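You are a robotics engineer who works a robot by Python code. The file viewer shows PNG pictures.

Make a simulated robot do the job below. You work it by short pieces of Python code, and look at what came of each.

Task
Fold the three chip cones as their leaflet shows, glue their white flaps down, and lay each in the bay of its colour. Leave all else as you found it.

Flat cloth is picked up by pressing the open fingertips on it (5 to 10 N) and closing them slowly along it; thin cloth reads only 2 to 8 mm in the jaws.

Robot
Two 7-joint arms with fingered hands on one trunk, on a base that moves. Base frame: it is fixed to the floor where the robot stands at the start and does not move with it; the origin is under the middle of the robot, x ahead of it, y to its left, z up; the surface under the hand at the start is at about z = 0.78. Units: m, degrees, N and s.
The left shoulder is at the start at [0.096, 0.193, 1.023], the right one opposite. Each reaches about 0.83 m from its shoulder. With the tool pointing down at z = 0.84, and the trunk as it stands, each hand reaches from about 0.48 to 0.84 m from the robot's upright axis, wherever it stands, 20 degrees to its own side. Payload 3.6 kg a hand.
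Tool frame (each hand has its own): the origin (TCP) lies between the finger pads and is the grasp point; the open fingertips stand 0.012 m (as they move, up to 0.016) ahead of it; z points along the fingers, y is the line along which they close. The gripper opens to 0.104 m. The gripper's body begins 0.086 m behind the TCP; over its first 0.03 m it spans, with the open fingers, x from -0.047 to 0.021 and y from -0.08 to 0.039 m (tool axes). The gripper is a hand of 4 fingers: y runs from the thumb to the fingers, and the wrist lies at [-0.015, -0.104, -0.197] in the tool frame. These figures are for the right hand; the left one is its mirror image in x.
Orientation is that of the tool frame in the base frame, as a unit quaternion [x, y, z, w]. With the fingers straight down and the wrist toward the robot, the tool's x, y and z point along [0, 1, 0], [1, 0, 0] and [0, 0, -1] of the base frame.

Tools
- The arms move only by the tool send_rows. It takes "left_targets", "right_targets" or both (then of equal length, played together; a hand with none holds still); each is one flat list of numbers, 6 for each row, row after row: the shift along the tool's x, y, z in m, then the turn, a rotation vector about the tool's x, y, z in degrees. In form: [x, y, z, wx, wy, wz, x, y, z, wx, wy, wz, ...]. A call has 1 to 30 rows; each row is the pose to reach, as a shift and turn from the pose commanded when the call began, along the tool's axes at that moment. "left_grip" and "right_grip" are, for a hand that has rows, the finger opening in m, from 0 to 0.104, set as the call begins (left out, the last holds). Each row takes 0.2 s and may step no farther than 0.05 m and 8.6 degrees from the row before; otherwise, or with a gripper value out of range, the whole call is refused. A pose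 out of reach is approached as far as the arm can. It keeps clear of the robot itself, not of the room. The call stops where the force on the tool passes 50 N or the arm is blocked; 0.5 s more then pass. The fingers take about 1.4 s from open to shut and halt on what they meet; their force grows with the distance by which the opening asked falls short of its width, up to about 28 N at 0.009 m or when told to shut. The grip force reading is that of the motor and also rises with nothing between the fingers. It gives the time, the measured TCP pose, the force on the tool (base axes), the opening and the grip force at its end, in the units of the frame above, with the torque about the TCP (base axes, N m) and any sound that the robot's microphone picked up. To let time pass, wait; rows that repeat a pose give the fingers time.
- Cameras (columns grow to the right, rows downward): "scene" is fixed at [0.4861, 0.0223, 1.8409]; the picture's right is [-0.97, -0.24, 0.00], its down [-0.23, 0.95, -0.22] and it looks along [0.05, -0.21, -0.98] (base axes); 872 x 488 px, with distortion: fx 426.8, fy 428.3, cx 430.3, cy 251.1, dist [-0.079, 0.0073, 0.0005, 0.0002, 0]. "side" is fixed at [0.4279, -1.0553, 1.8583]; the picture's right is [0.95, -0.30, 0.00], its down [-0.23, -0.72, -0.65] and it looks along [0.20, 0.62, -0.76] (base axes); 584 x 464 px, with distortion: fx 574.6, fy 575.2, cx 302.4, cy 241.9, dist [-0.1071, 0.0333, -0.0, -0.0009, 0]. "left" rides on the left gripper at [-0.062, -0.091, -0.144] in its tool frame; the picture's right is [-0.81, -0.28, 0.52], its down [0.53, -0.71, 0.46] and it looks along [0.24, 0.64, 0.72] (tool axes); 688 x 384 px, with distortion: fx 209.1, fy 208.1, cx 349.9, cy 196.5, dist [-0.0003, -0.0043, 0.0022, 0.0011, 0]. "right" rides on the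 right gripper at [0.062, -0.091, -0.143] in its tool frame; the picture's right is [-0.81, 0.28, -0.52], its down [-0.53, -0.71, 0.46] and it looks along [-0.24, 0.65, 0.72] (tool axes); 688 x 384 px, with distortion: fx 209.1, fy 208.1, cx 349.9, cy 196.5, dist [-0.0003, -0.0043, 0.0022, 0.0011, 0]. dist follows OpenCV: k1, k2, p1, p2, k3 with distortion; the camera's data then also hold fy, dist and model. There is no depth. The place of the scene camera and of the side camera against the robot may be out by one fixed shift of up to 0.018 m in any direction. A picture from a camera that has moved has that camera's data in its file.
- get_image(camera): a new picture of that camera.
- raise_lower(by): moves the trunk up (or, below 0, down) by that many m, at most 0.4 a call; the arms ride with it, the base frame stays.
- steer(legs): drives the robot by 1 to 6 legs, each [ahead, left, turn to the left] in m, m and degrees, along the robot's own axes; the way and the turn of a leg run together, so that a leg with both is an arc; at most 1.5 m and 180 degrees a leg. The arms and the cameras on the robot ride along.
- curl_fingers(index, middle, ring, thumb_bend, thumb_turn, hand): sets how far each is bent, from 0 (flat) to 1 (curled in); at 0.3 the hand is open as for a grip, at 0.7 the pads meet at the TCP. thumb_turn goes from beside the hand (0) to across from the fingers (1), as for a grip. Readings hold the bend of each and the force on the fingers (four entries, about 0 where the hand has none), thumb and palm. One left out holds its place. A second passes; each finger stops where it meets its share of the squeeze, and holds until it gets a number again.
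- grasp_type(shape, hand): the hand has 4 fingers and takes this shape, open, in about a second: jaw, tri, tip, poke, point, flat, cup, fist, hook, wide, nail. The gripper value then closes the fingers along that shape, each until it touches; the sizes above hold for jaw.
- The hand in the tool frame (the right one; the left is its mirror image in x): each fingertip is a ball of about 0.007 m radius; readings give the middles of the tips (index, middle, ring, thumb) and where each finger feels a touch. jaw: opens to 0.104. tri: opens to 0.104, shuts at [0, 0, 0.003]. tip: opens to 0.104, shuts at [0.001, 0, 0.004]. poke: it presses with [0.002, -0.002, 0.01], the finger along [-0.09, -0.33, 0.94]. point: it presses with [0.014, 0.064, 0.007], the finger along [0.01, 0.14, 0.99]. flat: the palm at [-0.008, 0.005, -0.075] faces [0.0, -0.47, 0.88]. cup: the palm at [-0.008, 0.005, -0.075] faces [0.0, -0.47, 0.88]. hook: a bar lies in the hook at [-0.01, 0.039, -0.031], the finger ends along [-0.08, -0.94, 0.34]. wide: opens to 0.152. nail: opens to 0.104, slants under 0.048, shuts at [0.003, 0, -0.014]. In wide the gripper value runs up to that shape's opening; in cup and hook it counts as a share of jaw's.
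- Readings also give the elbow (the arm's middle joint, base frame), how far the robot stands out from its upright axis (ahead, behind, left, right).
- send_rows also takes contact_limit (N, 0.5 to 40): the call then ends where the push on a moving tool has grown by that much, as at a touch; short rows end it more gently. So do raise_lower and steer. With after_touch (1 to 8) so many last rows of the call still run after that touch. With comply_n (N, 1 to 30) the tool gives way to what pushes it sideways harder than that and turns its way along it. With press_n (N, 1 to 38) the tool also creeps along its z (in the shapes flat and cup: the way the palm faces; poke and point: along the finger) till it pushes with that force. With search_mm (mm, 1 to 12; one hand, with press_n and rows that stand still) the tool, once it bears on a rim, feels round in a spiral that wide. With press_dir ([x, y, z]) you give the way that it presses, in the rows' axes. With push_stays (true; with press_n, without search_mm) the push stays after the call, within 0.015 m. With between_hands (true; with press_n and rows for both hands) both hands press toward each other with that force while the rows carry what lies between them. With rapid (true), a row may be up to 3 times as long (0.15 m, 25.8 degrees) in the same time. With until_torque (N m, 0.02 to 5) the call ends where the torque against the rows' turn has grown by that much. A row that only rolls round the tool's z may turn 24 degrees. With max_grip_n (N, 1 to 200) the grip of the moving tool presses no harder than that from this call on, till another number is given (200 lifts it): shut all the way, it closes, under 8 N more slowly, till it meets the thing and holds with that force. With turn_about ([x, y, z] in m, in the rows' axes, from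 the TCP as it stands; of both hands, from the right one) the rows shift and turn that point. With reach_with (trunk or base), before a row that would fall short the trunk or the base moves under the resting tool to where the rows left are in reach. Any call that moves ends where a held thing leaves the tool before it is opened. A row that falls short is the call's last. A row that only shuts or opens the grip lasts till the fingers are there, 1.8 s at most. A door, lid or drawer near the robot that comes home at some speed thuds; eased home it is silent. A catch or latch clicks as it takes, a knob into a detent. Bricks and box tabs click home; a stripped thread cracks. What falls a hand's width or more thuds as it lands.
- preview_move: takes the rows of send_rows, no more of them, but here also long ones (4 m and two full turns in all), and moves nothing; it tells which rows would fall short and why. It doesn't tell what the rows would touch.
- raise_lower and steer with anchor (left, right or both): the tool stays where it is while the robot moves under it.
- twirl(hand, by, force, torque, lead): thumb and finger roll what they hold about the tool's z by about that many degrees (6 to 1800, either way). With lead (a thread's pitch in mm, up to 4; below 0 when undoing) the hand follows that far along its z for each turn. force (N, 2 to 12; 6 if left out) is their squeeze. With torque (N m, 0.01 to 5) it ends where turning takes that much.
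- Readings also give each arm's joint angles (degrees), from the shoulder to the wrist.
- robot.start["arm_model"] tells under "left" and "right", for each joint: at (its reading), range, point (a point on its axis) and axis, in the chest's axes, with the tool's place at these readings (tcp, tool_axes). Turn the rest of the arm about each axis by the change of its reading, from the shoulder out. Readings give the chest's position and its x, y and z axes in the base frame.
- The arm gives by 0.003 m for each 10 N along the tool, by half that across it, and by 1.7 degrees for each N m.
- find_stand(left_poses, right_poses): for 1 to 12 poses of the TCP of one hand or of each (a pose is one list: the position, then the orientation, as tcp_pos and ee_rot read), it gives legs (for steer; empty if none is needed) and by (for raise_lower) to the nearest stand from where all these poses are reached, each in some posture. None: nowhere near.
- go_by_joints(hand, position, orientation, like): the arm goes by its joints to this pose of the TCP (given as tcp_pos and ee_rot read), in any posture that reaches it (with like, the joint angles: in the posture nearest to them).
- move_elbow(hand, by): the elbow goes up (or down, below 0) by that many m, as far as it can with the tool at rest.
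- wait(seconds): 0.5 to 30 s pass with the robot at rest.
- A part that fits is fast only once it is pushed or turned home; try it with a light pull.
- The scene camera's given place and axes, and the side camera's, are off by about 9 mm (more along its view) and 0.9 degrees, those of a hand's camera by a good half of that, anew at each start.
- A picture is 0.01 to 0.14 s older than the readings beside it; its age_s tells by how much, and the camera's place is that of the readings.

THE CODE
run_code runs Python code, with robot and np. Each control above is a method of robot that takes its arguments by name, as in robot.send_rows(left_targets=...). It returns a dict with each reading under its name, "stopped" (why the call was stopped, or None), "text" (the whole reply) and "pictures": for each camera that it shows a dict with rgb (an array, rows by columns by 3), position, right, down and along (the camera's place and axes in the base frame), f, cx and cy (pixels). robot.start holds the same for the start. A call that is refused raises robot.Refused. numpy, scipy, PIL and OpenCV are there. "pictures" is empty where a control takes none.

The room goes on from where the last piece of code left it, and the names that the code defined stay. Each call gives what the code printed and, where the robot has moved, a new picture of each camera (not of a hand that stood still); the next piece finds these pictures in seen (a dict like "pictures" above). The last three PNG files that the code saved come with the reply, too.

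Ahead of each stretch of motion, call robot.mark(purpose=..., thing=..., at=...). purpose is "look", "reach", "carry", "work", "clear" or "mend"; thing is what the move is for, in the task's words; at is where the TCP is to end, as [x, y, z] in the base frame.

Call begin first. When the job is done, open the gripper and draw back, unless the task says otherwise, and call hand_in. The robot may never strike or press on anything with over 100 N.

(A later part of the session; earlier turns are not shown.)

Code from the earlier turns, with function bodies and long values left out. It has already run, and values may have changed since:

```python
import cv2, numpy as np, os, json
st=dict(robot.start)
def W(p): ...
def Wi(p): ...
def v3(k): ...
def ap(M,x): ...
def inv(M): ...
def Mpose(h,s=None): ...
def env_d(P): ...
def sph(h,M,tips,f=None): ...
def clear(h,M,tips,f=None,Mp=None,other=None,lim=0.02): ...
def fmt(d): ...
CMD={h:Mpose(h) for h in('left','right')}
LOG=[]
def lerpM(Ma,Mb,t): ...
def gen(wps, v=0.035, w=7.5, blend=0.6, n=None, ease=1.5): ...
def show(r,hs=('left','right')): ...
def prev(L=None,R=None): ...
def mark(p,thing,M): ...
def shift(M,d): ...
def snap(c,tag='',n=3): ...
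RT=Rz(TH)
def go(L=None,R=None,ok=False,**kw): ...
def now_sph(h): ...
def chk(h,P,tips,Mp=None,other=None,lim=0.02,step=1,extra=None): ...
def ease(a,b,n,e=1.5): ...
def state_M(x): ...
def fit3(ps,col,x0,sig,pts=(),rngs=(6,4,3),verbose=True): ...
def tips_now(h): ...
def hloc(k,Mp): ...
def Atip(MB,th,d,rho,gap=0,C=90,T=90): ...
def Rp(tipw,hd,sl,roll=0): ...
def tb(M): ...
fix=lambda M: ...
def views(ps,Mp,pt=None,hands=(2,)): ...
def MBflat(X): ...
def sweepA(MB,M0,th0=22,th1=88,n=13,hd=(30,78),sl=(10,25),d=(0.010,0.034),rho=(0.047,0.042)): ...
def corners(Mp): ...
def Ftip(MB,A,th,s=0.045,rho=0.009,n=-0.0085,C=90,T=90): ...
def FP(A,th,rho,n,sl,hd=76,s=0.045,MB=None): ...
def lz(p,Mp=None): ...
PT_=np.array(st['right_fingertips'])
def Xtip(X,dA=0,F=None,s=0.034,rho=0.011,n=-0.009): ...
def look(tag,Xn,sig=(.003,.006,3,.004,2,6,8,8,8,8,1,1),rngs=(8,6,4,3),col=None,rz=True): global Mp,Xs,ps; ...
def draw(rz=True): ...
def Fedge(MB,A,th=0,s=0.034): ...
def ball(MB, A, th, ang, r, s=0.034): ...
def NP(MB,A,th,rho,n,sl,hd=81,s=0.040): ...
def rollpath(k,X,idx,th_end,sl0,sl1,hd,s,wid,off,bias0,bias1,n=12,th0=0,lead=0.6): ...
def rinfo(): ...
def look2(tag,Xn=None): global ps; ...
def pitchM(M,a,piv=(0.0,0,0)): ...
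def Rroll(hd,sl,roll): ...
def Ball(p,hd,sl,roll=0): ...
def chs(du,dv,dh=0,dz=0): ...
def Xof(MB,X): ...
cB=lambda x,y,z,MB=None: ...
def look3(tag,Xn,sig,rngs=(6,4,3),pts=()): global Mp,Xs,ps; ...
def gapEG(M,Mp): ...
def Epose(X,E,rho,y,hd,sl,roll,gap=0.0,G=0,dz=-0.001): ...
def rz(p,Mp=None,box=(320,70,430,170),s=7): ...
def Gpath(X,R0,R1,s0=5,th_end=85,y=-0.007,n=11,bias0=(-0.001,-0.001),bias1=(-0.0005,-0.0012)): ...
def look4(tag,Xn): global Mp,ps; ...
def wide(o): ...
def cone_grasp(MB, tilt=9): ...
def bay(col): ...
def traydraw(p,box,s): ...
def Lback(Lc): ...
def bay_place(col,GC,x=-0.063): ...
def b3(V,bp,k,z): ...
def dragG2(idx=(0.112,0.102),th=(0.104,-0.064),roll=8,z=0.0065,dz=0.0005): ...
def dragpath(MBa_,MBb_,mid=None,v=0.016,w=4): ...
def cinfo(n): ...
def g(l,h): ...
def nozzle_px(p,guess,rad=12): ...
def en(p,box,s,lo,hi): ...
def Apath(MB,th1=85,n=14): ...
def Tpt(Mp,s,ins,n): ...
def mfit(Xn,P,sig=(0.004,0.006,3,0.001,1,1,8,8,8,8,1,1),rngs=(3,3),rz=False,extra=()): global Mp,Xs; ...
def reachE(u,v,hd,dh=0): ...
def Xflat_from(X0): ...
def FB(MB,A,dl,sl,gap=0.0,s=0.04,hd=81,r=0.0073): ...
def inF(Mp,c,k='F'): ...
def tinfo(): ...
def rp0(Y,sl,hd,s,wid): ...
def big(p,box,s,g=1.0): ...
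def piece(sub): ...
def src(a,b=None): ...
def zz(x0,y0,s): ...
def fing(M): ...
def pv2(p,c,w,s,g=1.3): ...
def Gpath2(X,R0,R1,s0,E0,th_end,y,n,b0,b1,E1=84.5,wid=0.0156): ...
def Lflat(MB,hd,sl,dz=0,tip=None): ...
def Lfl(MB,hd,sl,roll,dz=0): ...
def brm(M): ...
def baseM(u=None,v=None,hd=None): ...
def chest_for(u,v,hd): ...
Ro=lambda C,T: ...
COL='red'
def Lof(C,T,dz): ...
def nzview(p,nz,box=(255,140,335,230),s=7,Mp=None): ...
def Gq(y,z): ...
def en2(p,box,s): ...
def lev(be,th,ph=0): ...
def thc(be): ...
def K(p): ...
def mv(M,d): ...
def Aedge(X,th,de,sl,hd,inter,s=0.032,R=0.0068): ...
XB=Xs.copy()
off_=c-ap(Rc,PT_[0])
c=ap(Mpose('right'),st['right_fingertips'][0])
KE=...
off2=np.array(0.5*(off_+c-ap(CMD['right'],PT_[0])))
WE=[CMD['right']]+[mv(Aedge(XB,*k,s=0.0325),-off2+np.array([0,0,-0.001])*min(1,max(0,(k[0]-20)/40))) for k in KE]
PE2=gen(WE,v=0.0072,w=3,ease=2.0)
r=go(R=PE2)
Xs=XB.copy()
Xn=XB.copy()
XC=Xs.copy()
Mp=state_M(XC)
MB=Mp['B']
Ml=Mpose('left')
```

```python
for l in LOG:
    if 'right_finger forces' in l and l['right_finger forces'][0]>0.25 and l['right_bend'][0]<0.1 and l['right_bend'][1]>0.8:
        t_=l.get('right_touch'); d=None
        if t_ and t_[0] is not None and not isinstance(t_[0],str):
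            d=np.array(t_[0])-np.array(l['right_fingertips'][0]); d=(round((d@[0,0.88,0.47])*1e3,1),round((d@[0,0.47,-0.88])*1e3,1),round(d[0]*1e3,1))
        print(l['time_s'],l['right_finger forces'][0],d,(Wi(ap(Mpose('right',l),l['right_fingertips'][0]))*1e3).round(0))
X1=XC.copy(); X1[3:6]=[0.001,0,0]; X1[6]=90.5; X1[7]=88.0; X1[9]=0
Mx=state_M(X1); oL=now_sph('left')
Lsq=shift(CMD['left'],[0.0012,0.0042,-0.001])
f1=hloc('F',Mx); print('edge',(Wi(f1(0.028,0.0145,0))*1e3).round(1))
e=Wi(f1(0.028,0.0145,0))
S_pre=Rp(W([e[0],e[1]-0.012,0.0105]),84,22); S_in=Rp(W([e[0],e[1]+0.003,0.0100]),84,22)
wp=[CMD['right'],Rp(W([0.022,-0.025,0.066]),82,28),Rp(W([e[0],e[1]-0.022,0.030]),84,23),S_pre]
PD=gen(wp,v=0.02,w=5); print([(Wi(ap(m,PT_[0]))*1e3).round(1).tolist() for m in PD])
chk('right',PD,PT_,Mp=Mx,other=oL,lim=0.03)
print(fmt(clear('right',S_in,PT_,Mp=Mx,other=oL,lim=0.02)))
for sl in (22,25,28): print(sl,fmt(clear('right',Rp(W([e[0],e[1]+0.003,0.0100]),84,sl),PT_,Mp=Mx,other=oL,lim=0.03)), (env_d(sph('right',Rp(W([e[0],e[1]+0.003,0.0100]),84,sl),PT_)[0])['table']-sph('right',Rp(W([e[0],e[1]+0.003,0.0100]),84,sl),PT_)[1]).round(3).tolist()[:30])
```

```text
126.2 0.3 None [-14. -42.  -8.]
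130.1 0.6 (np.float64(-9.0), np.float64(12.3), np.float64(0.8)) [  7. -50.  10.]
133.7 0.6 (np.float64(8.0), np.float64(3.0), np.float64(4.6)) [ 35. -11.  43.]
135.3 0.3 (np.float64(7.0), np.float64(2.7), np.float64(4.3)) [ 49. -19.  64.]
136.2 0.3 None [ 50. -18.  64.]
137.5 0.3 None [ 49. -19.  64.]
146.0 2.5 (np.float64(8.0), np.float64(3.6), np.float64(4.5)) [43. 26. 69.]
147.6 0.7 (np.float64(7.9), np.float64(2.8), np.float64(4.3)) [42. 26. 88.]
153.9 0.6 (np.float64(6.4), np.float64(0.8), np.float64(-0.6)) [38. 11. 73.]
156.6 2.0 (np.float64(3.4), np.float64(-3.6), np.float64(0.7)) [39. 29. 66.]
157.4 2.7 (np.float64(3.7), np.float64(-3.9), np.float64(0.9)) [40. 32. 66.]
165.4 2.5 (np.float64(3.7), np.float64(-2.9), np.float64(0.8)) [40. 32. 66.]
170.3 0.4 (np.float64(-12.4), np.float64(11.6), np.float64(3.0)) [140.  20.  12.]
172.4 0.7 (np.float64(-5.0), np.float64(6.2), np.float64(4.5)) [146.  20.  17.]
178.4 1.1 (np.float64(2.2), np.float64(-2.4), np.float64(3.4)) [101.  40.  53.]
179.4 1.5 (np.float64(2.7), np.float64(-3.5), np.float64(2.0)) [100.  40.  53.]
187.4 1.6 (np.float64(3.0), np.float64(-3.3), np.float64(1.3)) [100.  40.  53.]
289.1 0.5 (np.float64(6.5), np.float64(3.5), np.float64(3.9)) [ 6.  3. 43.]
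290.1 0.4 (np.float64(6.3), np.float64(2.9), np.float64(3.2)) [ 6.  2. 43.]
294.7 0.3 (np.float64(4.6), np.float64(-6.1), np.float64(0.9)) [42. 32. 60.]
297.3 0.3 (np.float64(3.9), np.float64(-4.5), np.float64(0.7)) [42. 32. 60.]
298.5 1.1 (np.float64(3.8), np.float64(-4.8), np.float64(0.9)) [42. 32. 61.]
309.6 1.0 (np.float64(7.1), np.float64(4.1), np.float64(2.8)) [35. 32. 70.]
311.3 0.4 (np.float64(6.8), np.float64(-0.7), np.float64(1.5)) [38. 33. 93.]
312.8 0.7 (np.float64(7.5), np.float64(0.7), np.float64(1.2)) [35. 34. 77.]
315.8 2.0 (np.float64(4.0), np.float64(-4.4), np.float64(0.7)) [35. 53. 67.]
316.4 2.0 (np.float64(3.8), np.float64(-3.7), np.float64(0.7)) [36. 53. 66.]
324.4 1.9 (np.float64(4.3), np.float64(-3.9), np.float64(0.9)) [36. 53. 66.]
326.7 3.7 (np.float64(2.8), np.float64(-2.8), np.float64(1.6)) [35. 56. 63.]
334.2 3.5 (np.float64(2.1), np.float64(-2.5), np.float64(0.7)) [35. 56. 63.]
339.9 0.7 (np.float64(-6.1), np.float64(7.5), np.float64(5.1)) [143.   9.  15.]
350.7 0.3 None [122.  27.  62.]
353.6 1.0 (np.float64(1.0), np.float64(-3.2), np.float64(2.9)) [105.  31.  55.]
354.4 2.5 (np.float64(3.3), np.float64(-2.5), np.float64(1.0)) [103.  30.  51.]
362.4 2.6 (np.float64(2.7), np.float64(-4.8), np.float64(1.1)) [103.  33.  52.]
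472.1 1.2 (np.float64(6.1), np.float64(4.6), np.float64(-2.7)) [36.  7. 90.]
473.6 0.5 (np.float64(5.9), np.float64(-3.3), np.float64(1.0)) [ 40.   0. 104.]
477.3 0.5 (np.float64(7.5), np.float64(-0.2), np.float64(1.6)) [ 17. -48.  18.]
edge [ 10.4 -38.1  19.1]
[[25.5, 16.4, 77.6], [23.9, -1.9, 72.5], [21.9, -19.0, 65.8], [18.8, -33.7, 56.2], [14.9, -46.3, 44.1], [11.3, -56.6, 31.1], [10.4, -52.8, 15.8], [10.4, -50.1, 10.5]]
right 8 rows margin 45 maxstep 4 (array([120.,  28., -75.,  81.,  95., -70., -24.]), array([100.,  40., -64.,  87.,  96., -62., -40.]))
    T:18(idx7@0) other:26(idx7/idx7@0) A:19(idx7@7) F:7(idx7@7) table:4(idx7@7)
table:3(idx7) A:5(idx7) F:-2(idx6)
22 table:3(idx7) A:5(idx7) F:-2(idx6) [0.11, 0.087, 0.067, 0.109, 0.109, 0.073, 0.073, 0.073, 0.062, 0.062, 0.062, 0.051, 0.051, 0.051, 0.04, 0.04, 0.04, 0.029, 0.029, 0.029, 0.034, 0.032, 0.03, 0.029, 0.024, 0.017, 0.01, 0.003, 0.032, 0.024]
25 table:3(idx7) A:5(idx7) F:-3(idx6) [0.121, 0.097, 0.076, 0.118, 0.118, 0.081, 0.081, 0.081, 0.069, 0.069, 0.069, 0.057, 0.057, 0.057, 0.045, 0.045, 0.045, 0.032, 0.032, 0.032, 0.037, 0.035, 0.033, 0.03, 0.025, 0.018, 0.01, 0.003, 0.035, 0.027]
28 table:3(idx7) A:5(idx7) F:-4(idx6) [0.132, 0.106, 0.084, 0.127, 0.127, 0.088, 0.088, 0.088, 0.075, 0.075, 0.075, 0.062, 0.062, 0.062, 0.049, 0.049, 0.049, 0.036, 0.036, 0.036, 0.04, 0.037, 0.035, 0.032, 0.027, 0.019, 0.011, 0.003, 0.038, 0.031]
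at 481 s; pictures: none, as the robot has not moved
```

```python
S_pre=Rp(W([e[0],e[1]-0.012,0.0115]),84,23)
wp=[CMD['right'],Rp(W([0.022,-0.025,0.066]),82,28),Rp(W([e[0],e[1]-0.021,0.030]),84,24),S_pre]
PD=gen(wp,v=0.019,w=5)
PL=[lerpM(CMD['left'],Lsq,t) for t in ease(0,1,len(PD))]
prev(L=PL,R=PD)
mark('mend','red chip cone: fold side up',PD[-1])
r=go(L=PL,R=PD); tinfo()
ps=[snap(c_,'rA9') for c_ in ('scene','side','left','right')]
Xs=fit3(ps,COL,X1,(0.002,0.003,1.5,0.0007,0.3,0.5,4,4,3,2,2,1),rngs=(6,4,3)); Mp=state_M(Xs); draw(rz=False)
c=ap(Mpose('right'),st['right_fingertips'][0]); print('ball in F',(inF(Mp,c)*1e3).round(1))
```

```text
preview: every row is in reach
left fingertips at the last pose, as now bent (base frame): [[0.309, 0.06, 0.846], [0.313, 0.079, 0.846], [0.315, 0.096, 0.845], [0.307, 0.067, 0.835]]
right fingertips at the last pose, as now bent (base frame): [[0.333, -0.044, 0.791], [0.372, -0.144, 0.815], [0.387, -0.145, 0.82], [0.312, -0.088, 0.81]]
t 483.4 stopped: None
 left: uvz [14.7 67.7 62.9] err [0.1 0.2 0.3] 0.2deg F [-0.   0.2  2.1] open 0.0 grip 18.4 ff [11.9, 4.8, 3.6, 0.1, 17.2, 0.0] q [92, 57, -91, 98, -103, -54, 172] el [-374.  330.  127.]
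 right: uvz [  12.9 -143.7  -21.5] err [-0.   0.6  0.1] 0.5deg F [-1.5 -0.2 -1.2] open 0.0381 grip 0.0 ff [0.0, 0.0, 0.1, 0.1, 0.0, 0.0] q [107, 41, -73, 87, 100, -58, -40] el [-189. -469.  161.]
  left_touch: [[-0.0076, 0.0003, 0.0055], [0.0111, 0.0009, 0.0034], [0.0274, 0.0021, -0.0003], [-0.0006, -0.0008, 0.0044]] | left joints allow a turn about the tool's z of: [130.0, -200.0] | right joints allow a turn about the tool's z of: [200.0, -130.0]
ball [ 11.4 -50.3  11.5] tip [ 0.0117  0.095  -0.0254] ff 0.0 no touch reading
fit n 369 u,v,z mm [-4.8 73.2  1. ] hd,pitch,roll [-14.3  -0.    0. ] {'C': 91.3, 'T': 88.3, 'A': 13.7, 'F': -0.3, 'E': 1.3, 'G': 0.1}
box (np.int64(437), np.int64(316), np.int64(557), np.int64(436))
box (np.int64(81), np.int64(140), np.int64(201), np.int64(260))
B {'M1': [-12.6, 41.2, 1.0], 'M2': [3.9, 105.3, 1.0], 'N1': [100.7, 24.3, 1.0], 'N2': [110.8, 65.0, 1.1]}
T {'M3': [9.5, 101.6, 66.3], 'M4': [-6.7, 38.7, 65.3], 'N3': [114.4, 62.6, 43.6], 'N4': [104.3, 22.8, 42.9]}
A {'M0': [-15.4, -25.6, 17.1], 'N0': [98.6, -18.8, 11.5]}
F {'F0': [-10.9, -39.3, 20.2], 'F1': [72.7, -34.6, 16.1]}
G {'G1': [161.3, 14.4, 2.5], 'G2': [168.9, 44.4, 2.5]}
ball in F [ 25.5  24.6 -10.2]
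at 483 s; pictures: scene, right, left, side, a.png, b.png
```

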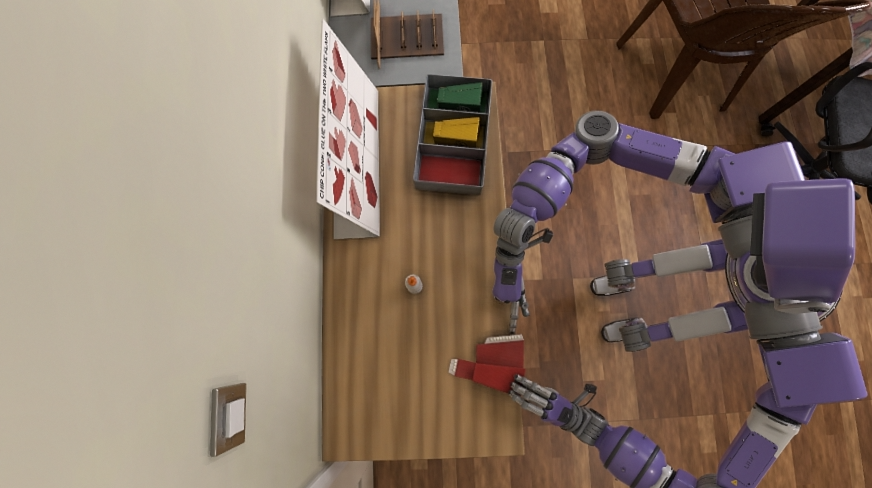

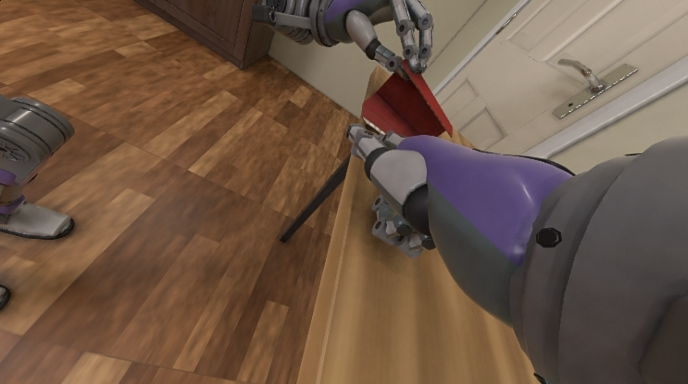

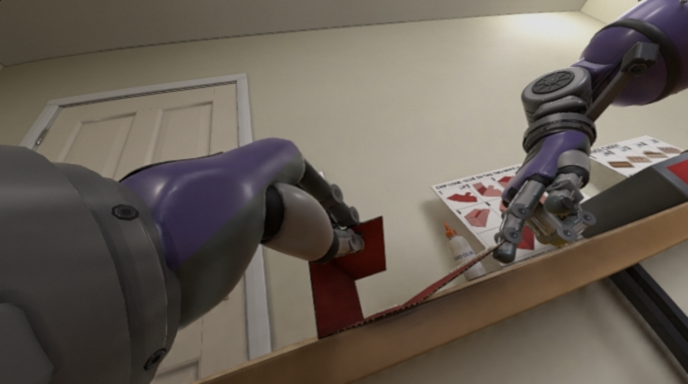

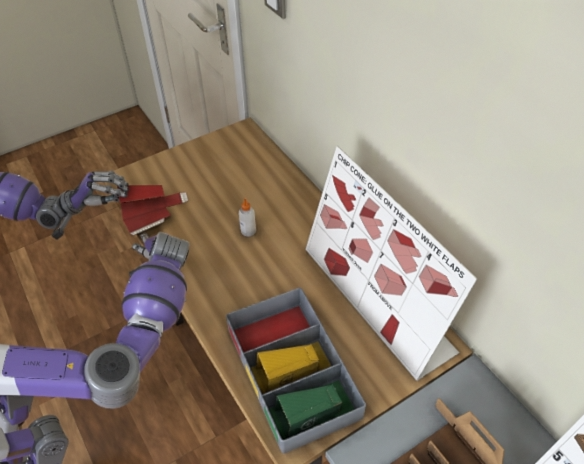

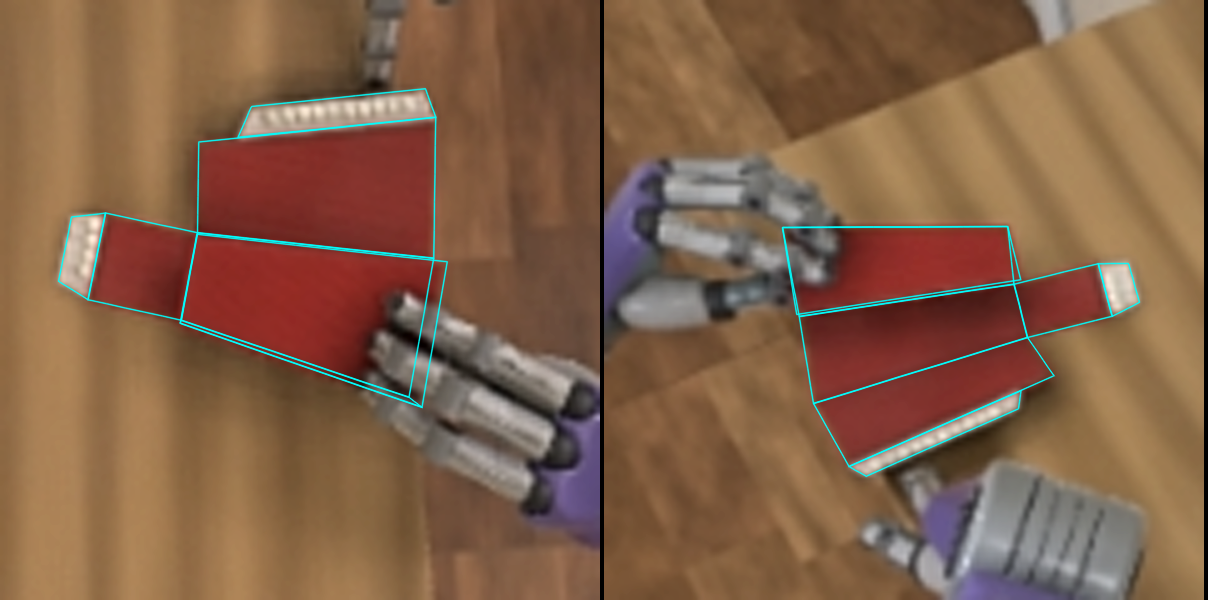

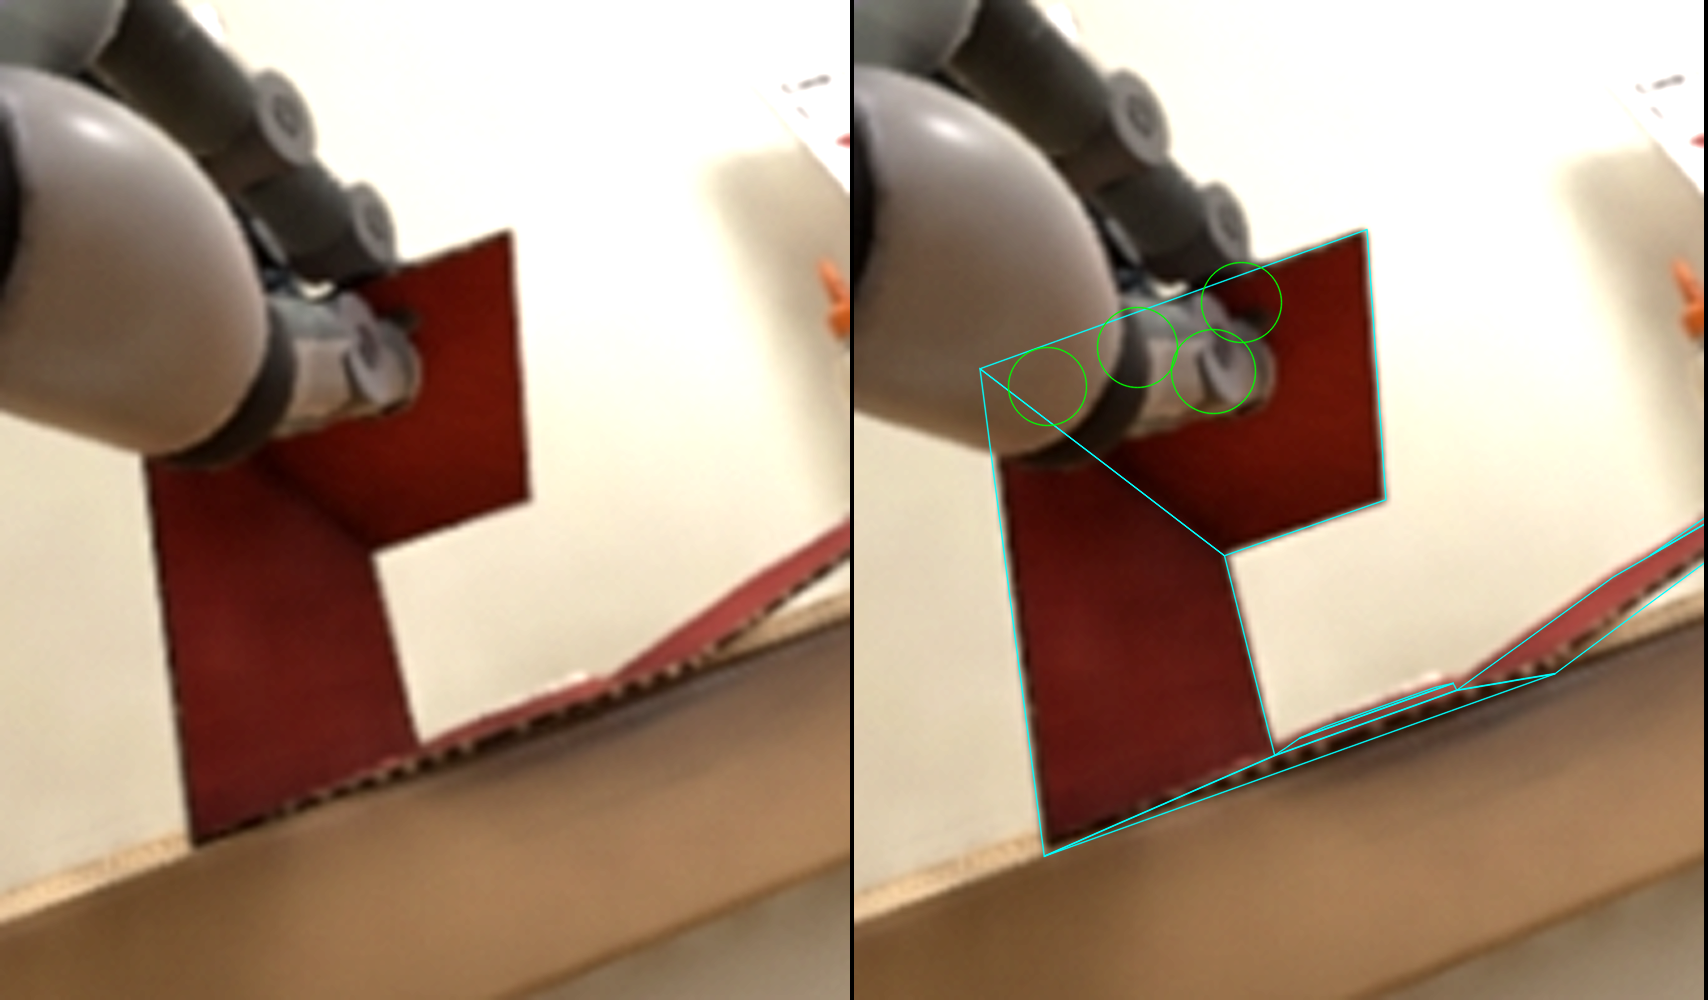

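```python
X0=Xs.copy(); X0[3:6]=[0.001,0,0]; X0[9]=0; MB0=state_M(X0)['B']; ha,hb=ap(MB0,v3('M2')),ap(MB0,v3('N2'))
off_=c-ap(CMD['right'],PT_[0]); print(off_@RT*1e3, thc(34),thc(33),thc(32))
KA=[(0,14,0.026,0.0125,-0.0080,84,23),(1,20,0.0265,0.008,-0.0080,84,21),(8,25,0.027,0.007,-0.0080,83,16),(18,29,0.028,0.007,-0.0082,82,10),(27,32,0.029,0.0075,-0.0084,81,5),(33,thc(33),0.030,0.009,-0.0080,81,3)]
WP=[CMD['right']]; 
for be,th,s,rho,n,hd,sl in KA:
    Mp_=lev(be,th); M=mv(Rp(hloc('F',Mp_)(s,rho,n),hd,sl),-off_); WP.append(M)
    print((Wi(ap(M,PT_[0])+off_)*1e3).round(1),fmt(clear('right',M,PT_,Mp=Mp_,other=now_sph('left'),lim=0.02)))
PA=gen(WP,v=0.0105,w=3); print(len(PA),[(Wi(ap(m,PT_[0])+off_)*1e3).round(0).tolist() for m in PA]); chk('right',PA,PT_,other=now_sph('left'))
Ld=shift(CMD['left'],[0,0,-0.0014])
mark('mend','red chip cone: fold side up',PA[-1])
r=go(L=[lerpM(CMD['left'],Ld,0.5),Ld],R=PA); tinfo()
ps=[snap(c_,'rA10') for c_ in ('scene','side','left','right')]
Mp=lev(33,thc(33)); Xs=Xof(Mp['B'],np.r_[X0[:6],X0[6]+33,X0[7],thc(33),0,0,0]); draw(rz=True)
```

```text
[ 1.0265 -0.2806  0.0403] 31.51625285100612 34.24938056702556 36.891457333497414
[ 11.1 -38.   11.4] table:4(idx7) A:7(idx7) F:-0(idx6)
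[ 11.6 -32.   19.8] table:13(idx7) A:4(idx7) F:-2(idx6)
[ 13.7 -25.7  40.1] A:3(idx7) F:-0(idx6)
[ 18.4 -14.8  63.7] A:3(idx7) F:1(idx7)
[24.1 -2.2 82. ] A:3(idx7) F:1(idx7)
[29.2  8.1 93.9] A:4(idx7) F:0(idx7)
11 [[11.0, -47.0, 12.0], [11.0, -37.0, 13.0], [12.0, -31.0, 23.0], [13.0, -27.0, 34.0], [15.0, -23.0, 46.0], [17.0, -18.0, 57.0], [19.0, -12.0, 67.0], [22.0, -6.0, 76.0], [25.0, -0.0, 84.0], [28.0, 6.0, 91.0], [29.0, 8.0, 94.0]]
right 11 rows margin 50 maxstep 2 (array([106.,  41., -72.,  87., 100., -59., -40.]), array([107.,  39., -73.,  87., 114., -42., -46.]))
    table:4(idx7@0)
t 486.1 stopped: None
 left: uvz [14.  67.7 62.1] err [-0.6  0.2  0.9] 0.3deg F [0.3 0.6 2.9] open 0.0 grip 17.8 ff [13.6, 4.1, 4.2, 0.0, 18.6, 0.0] q [94, 56, -94, 98, -102, -56, 172] el [-370.  327.  130.]
 right: uvz [ 27.8 -68.8  30.2] err [-0.7  0.4 -0.7] 0.2deg F [-0.5 -1.1 -0.8] open 0.0376 grip 0.8 ff [0.8, 0.2, 0.0, 0.0, 0.0, 0.0] q [102, 37, -65, 86, 108, -46, -44] el [-187. -453.  142.]
  left_touch: [[-0.0101, -0.001, 0.0043], [0.0111, 0.0008, 0.0027], [0.0278, 0.0026, 0.0002], [-0.0021, -0.0019, 0.004]] | right_touch: [[0.0078, 0.1031, -0.0222], -, -, -] | left joints allow a turn about the tool's z of: [130.0, -200.0] | right joints allow a turn about the tool's z of: [20.0, -130.0]
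ball [28.2  8.7 91.2] tip [ 0.0117  0.0951 -0.0233] ff 0.8 touch along/up/side 7.6 2.8 -3.9
box (np.int64(436), np.int64(323), np.int64(556), np.int64(443))
box (np.int64(80), np.int64(133), np.int64(200), np.int64(253))
B {'M1': [-8.8, 51.1, 36.9], 'M2': [3.9, 105.3, 1.0], 'N1': [103.1, 30.6, 23.7], 'N2': [110.8, 65.0, 1.0]}
T {'M3': [9.5, 101.6, 66.3], 'M4': [-6.6, 38.7, 65.3], 'N3': [114.4, 62.6, 43.5], 'N4': [104.3, 22.8, 42.8]}
A {'M0': [0.3, 21.9, 98.5], 'N0': [108.7, 11.8, 63.4]}
F {'F0': [7.0, 15.3, 109.8], 'F1': [86.6, 7.8, 84.4]}
G {'G1': [163.0, 18.9, 17.0], 'G2': [168.9, 44.2, 0.3]}
at 486 s; pictures: scene, right, side, a.png, b.png, c.png
```

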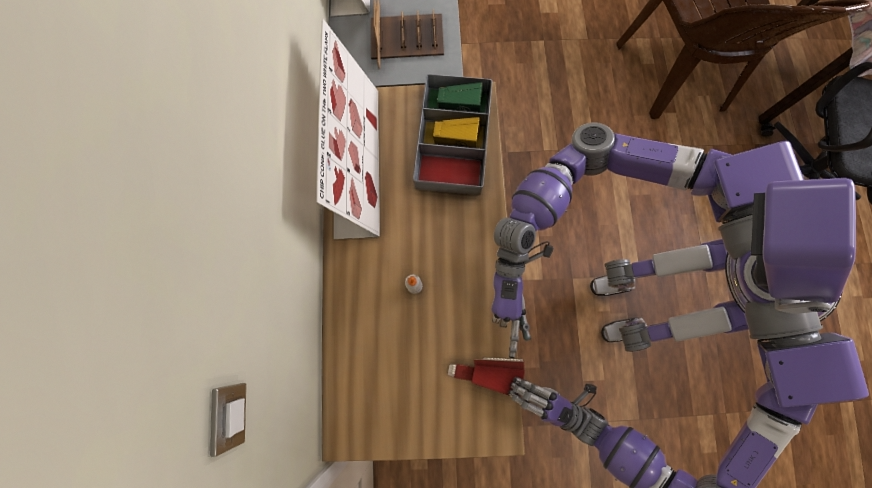

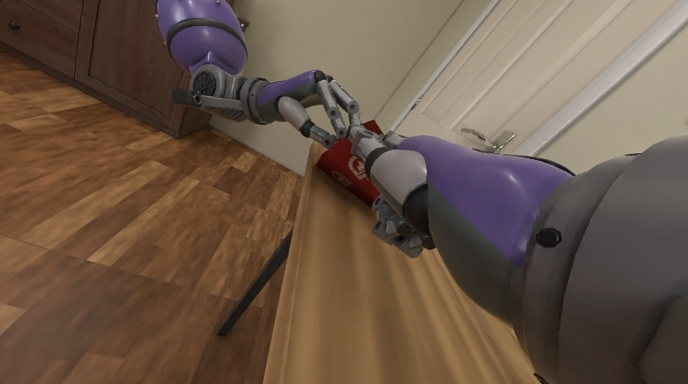

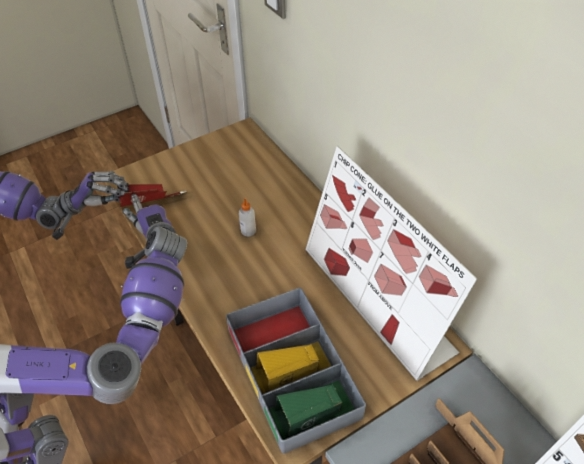

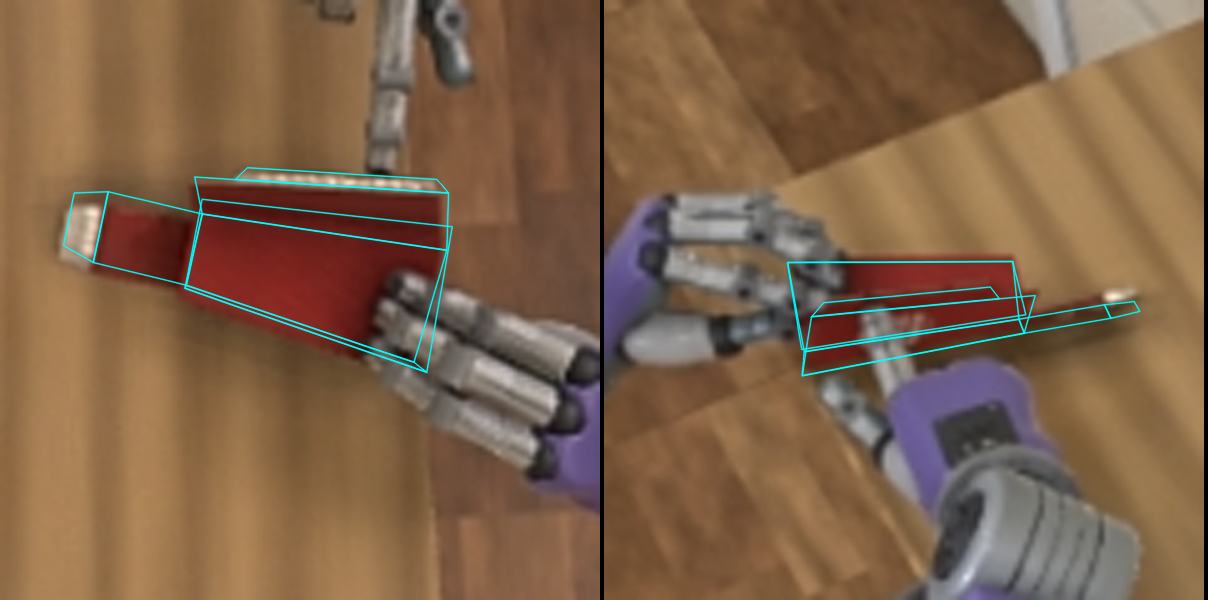

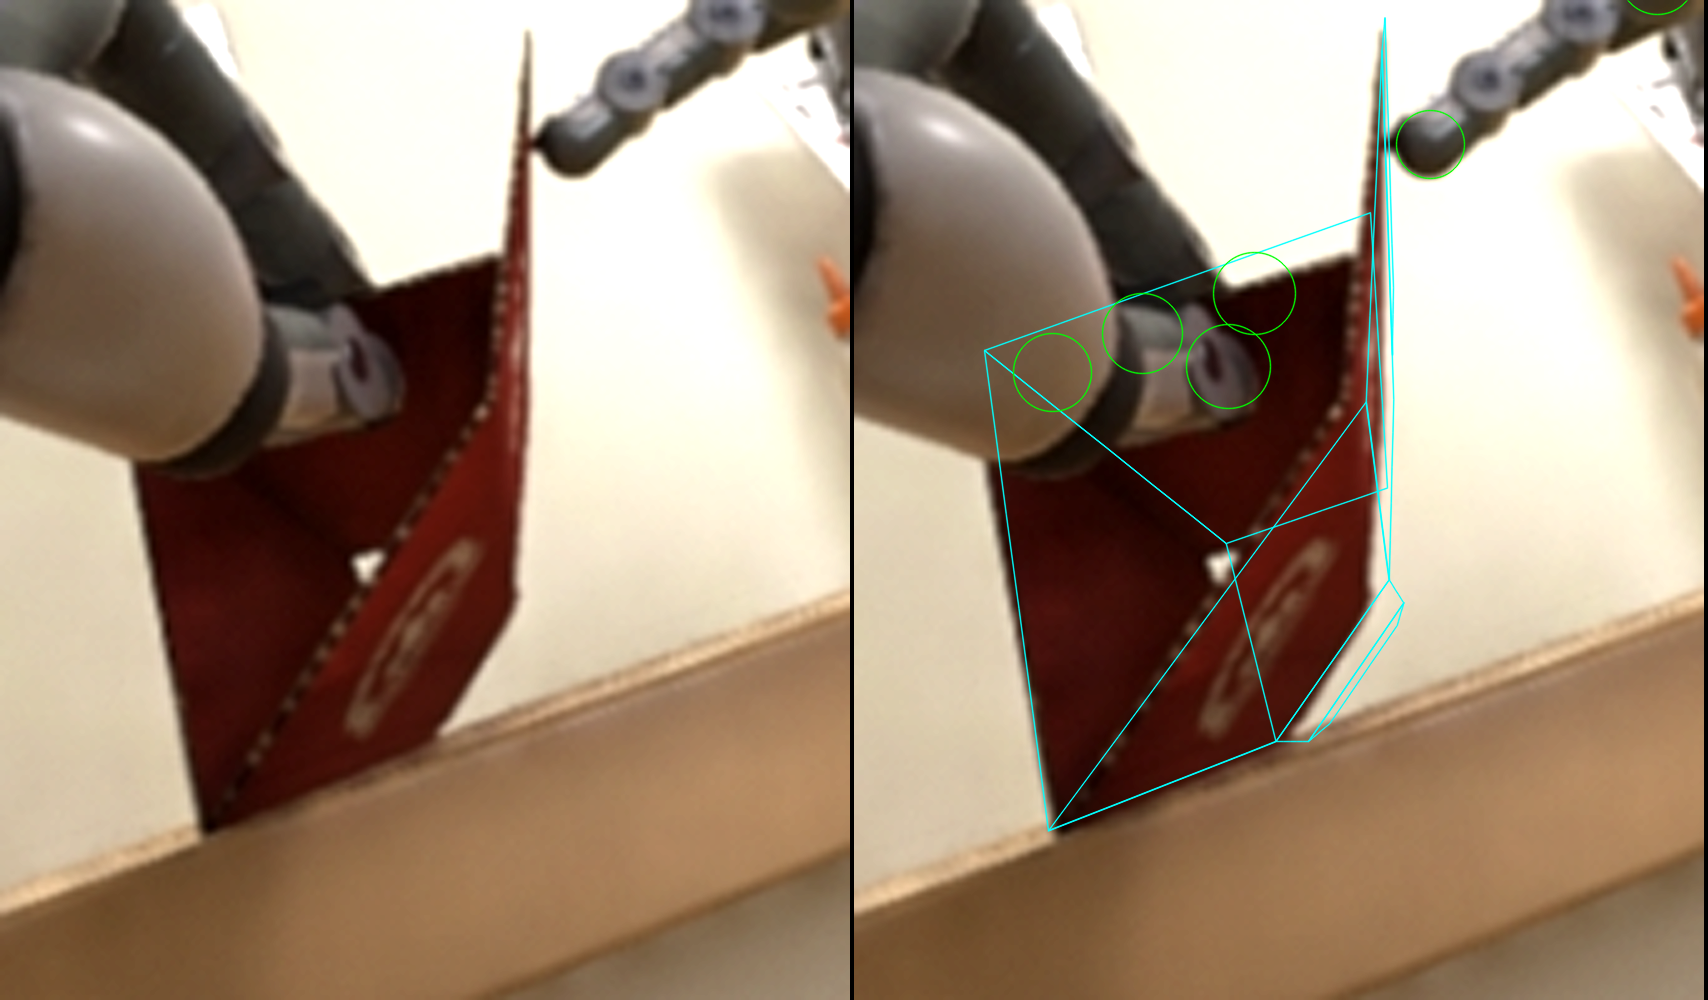

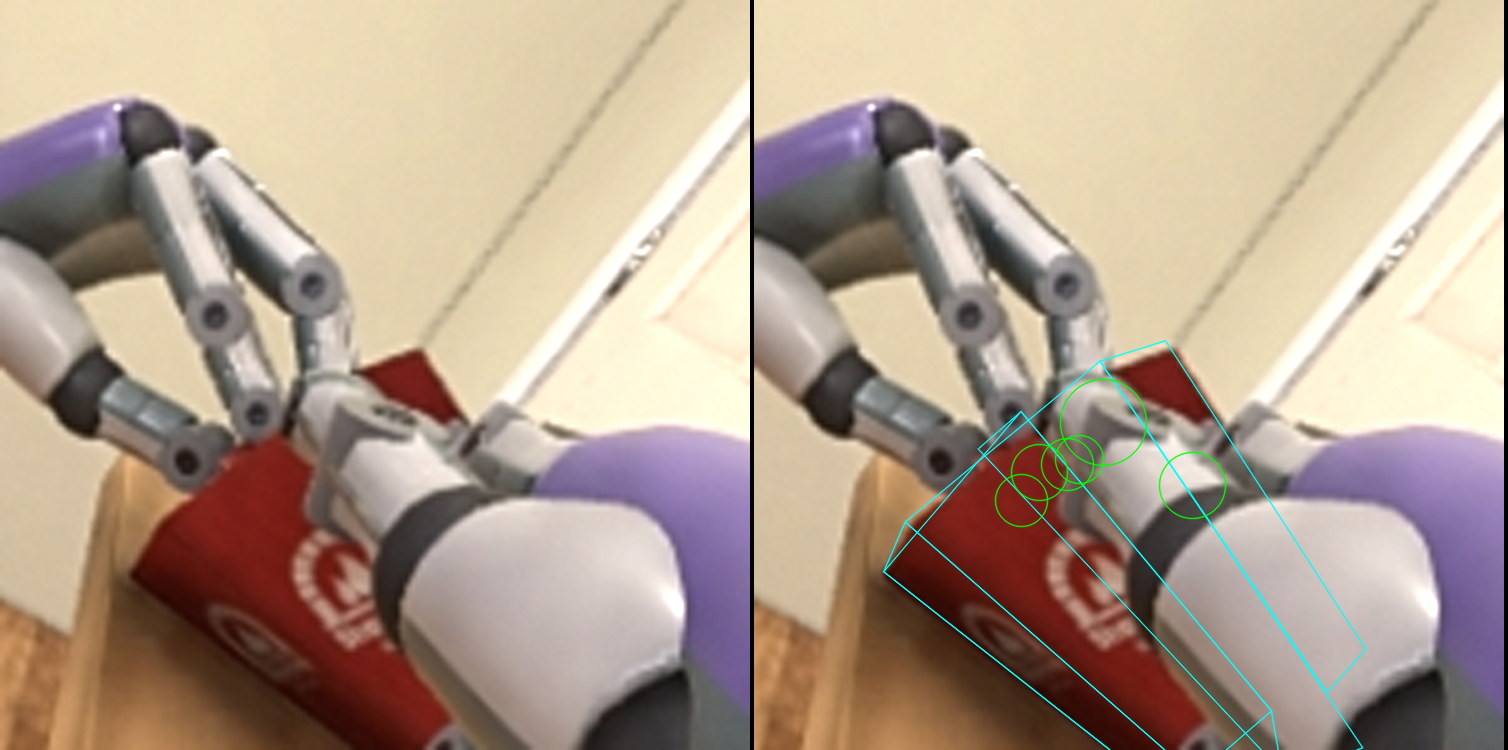

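```python
print([(p['cam'],p.get('age_s')) for p in ps]); print(st['left_fingertips'])
Xn=Xs.copy(); Xn[2]+=2; Xn[7]=92
zR=zz(290,50,5)
mfit(Xn,dict(M2=(205,835),M1=(487,405),N1=(517,600),F0=(528,30),M4=(500,256),N3=(352,556)),sig=(0.004,0.005,4,0.005,3,6,8,5,8,5,3,1),rngs=(4,3),rz=True,extra=[(3,'F','F0',zR(421,349)),(3,'B','M1',zR(160,523)),(3,'B','M2',zR(130,574))])
Mr=Mpose('right'); c=ap(Mr,st['right_fingertips'][0]); tch=ap(Mr,st['right_touch'][0])
print('ball in F',(inF(Mp,c)*1e3).round(1),'touch',(inF(Mp,tch)*1e3).round(1),(Wi(tch)*1e3).round(1))
print('edge',(Wi(hloc('F',Mp)(0.03,0.0145,0))*1e3).round(1),'T edge',(Wi(Tpt(Mp,0.04,0,0))*1e3).round(1),(inF(Mp,Tpt(Mp,0.04,0,0))*1e3).round(1))
```

```text
[('scene', 0.087), ('side', 0.082), ('left', 0.048), ('right', 0.033)]
[[-0.0104, 0.0026, 0.0044], [0.0108, 0.0058, 0.0024], [0.0285, 0.0065, -0.0006], [-0.0018, -0.0072, 0.0042]]
fit n 281 u,v,z mm [-1.7 78.8 19.1] hd,pitch,roll [-14.1   4.4 -35.6] {'C': 123.5, 'T': 95.6, 'A': 30.5, 'F': -0.7, 'E': 1.4, 'G': 0.0}
box (np.int64(435), np.int64(324), np.int64(555), np.int64(444))
box (np.int64(81), np.int64(133), np.int64(201), np.int64(253))
B {'M1': [-6.4, 52.4, 38.2], 'M2': [3.9, 105.3, -0.3], 'N1': [105.6, 34.0, 22.7], 'N2': [111.8, 67.6, -1.6]}
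T {'M3': [11.8, 105.4, 64.9], 'M4': [-4.5, 42.7, 60.0], 'N3': [116.8, 67.7, 40.8], 'N4': [106.7, 28.1, 37.7]}
A {'M0': [4.2, 22.0, 99.0], 'N0': [112.2, 14.5, 62.0]}
F {'F0': [11.2, 15.1, 110.0], 'F1': [90.4, 9.5, 83.1]}
G {'G1': [165.8, 24.4, 16.1], 'G2': [170.6, 49.1, -1.8]}
ball in F [ 26.1   5.7 -10.1] touch [29.6  5.8 -1.8] [33.3 15.7 93.5]
edge [ 36.3  13.3 101.6] T edge [34.4 37.6 52.2] [ 42.7 -39.1   0.4]
at 486 s; pictures: a.png, b.png, c.png
```

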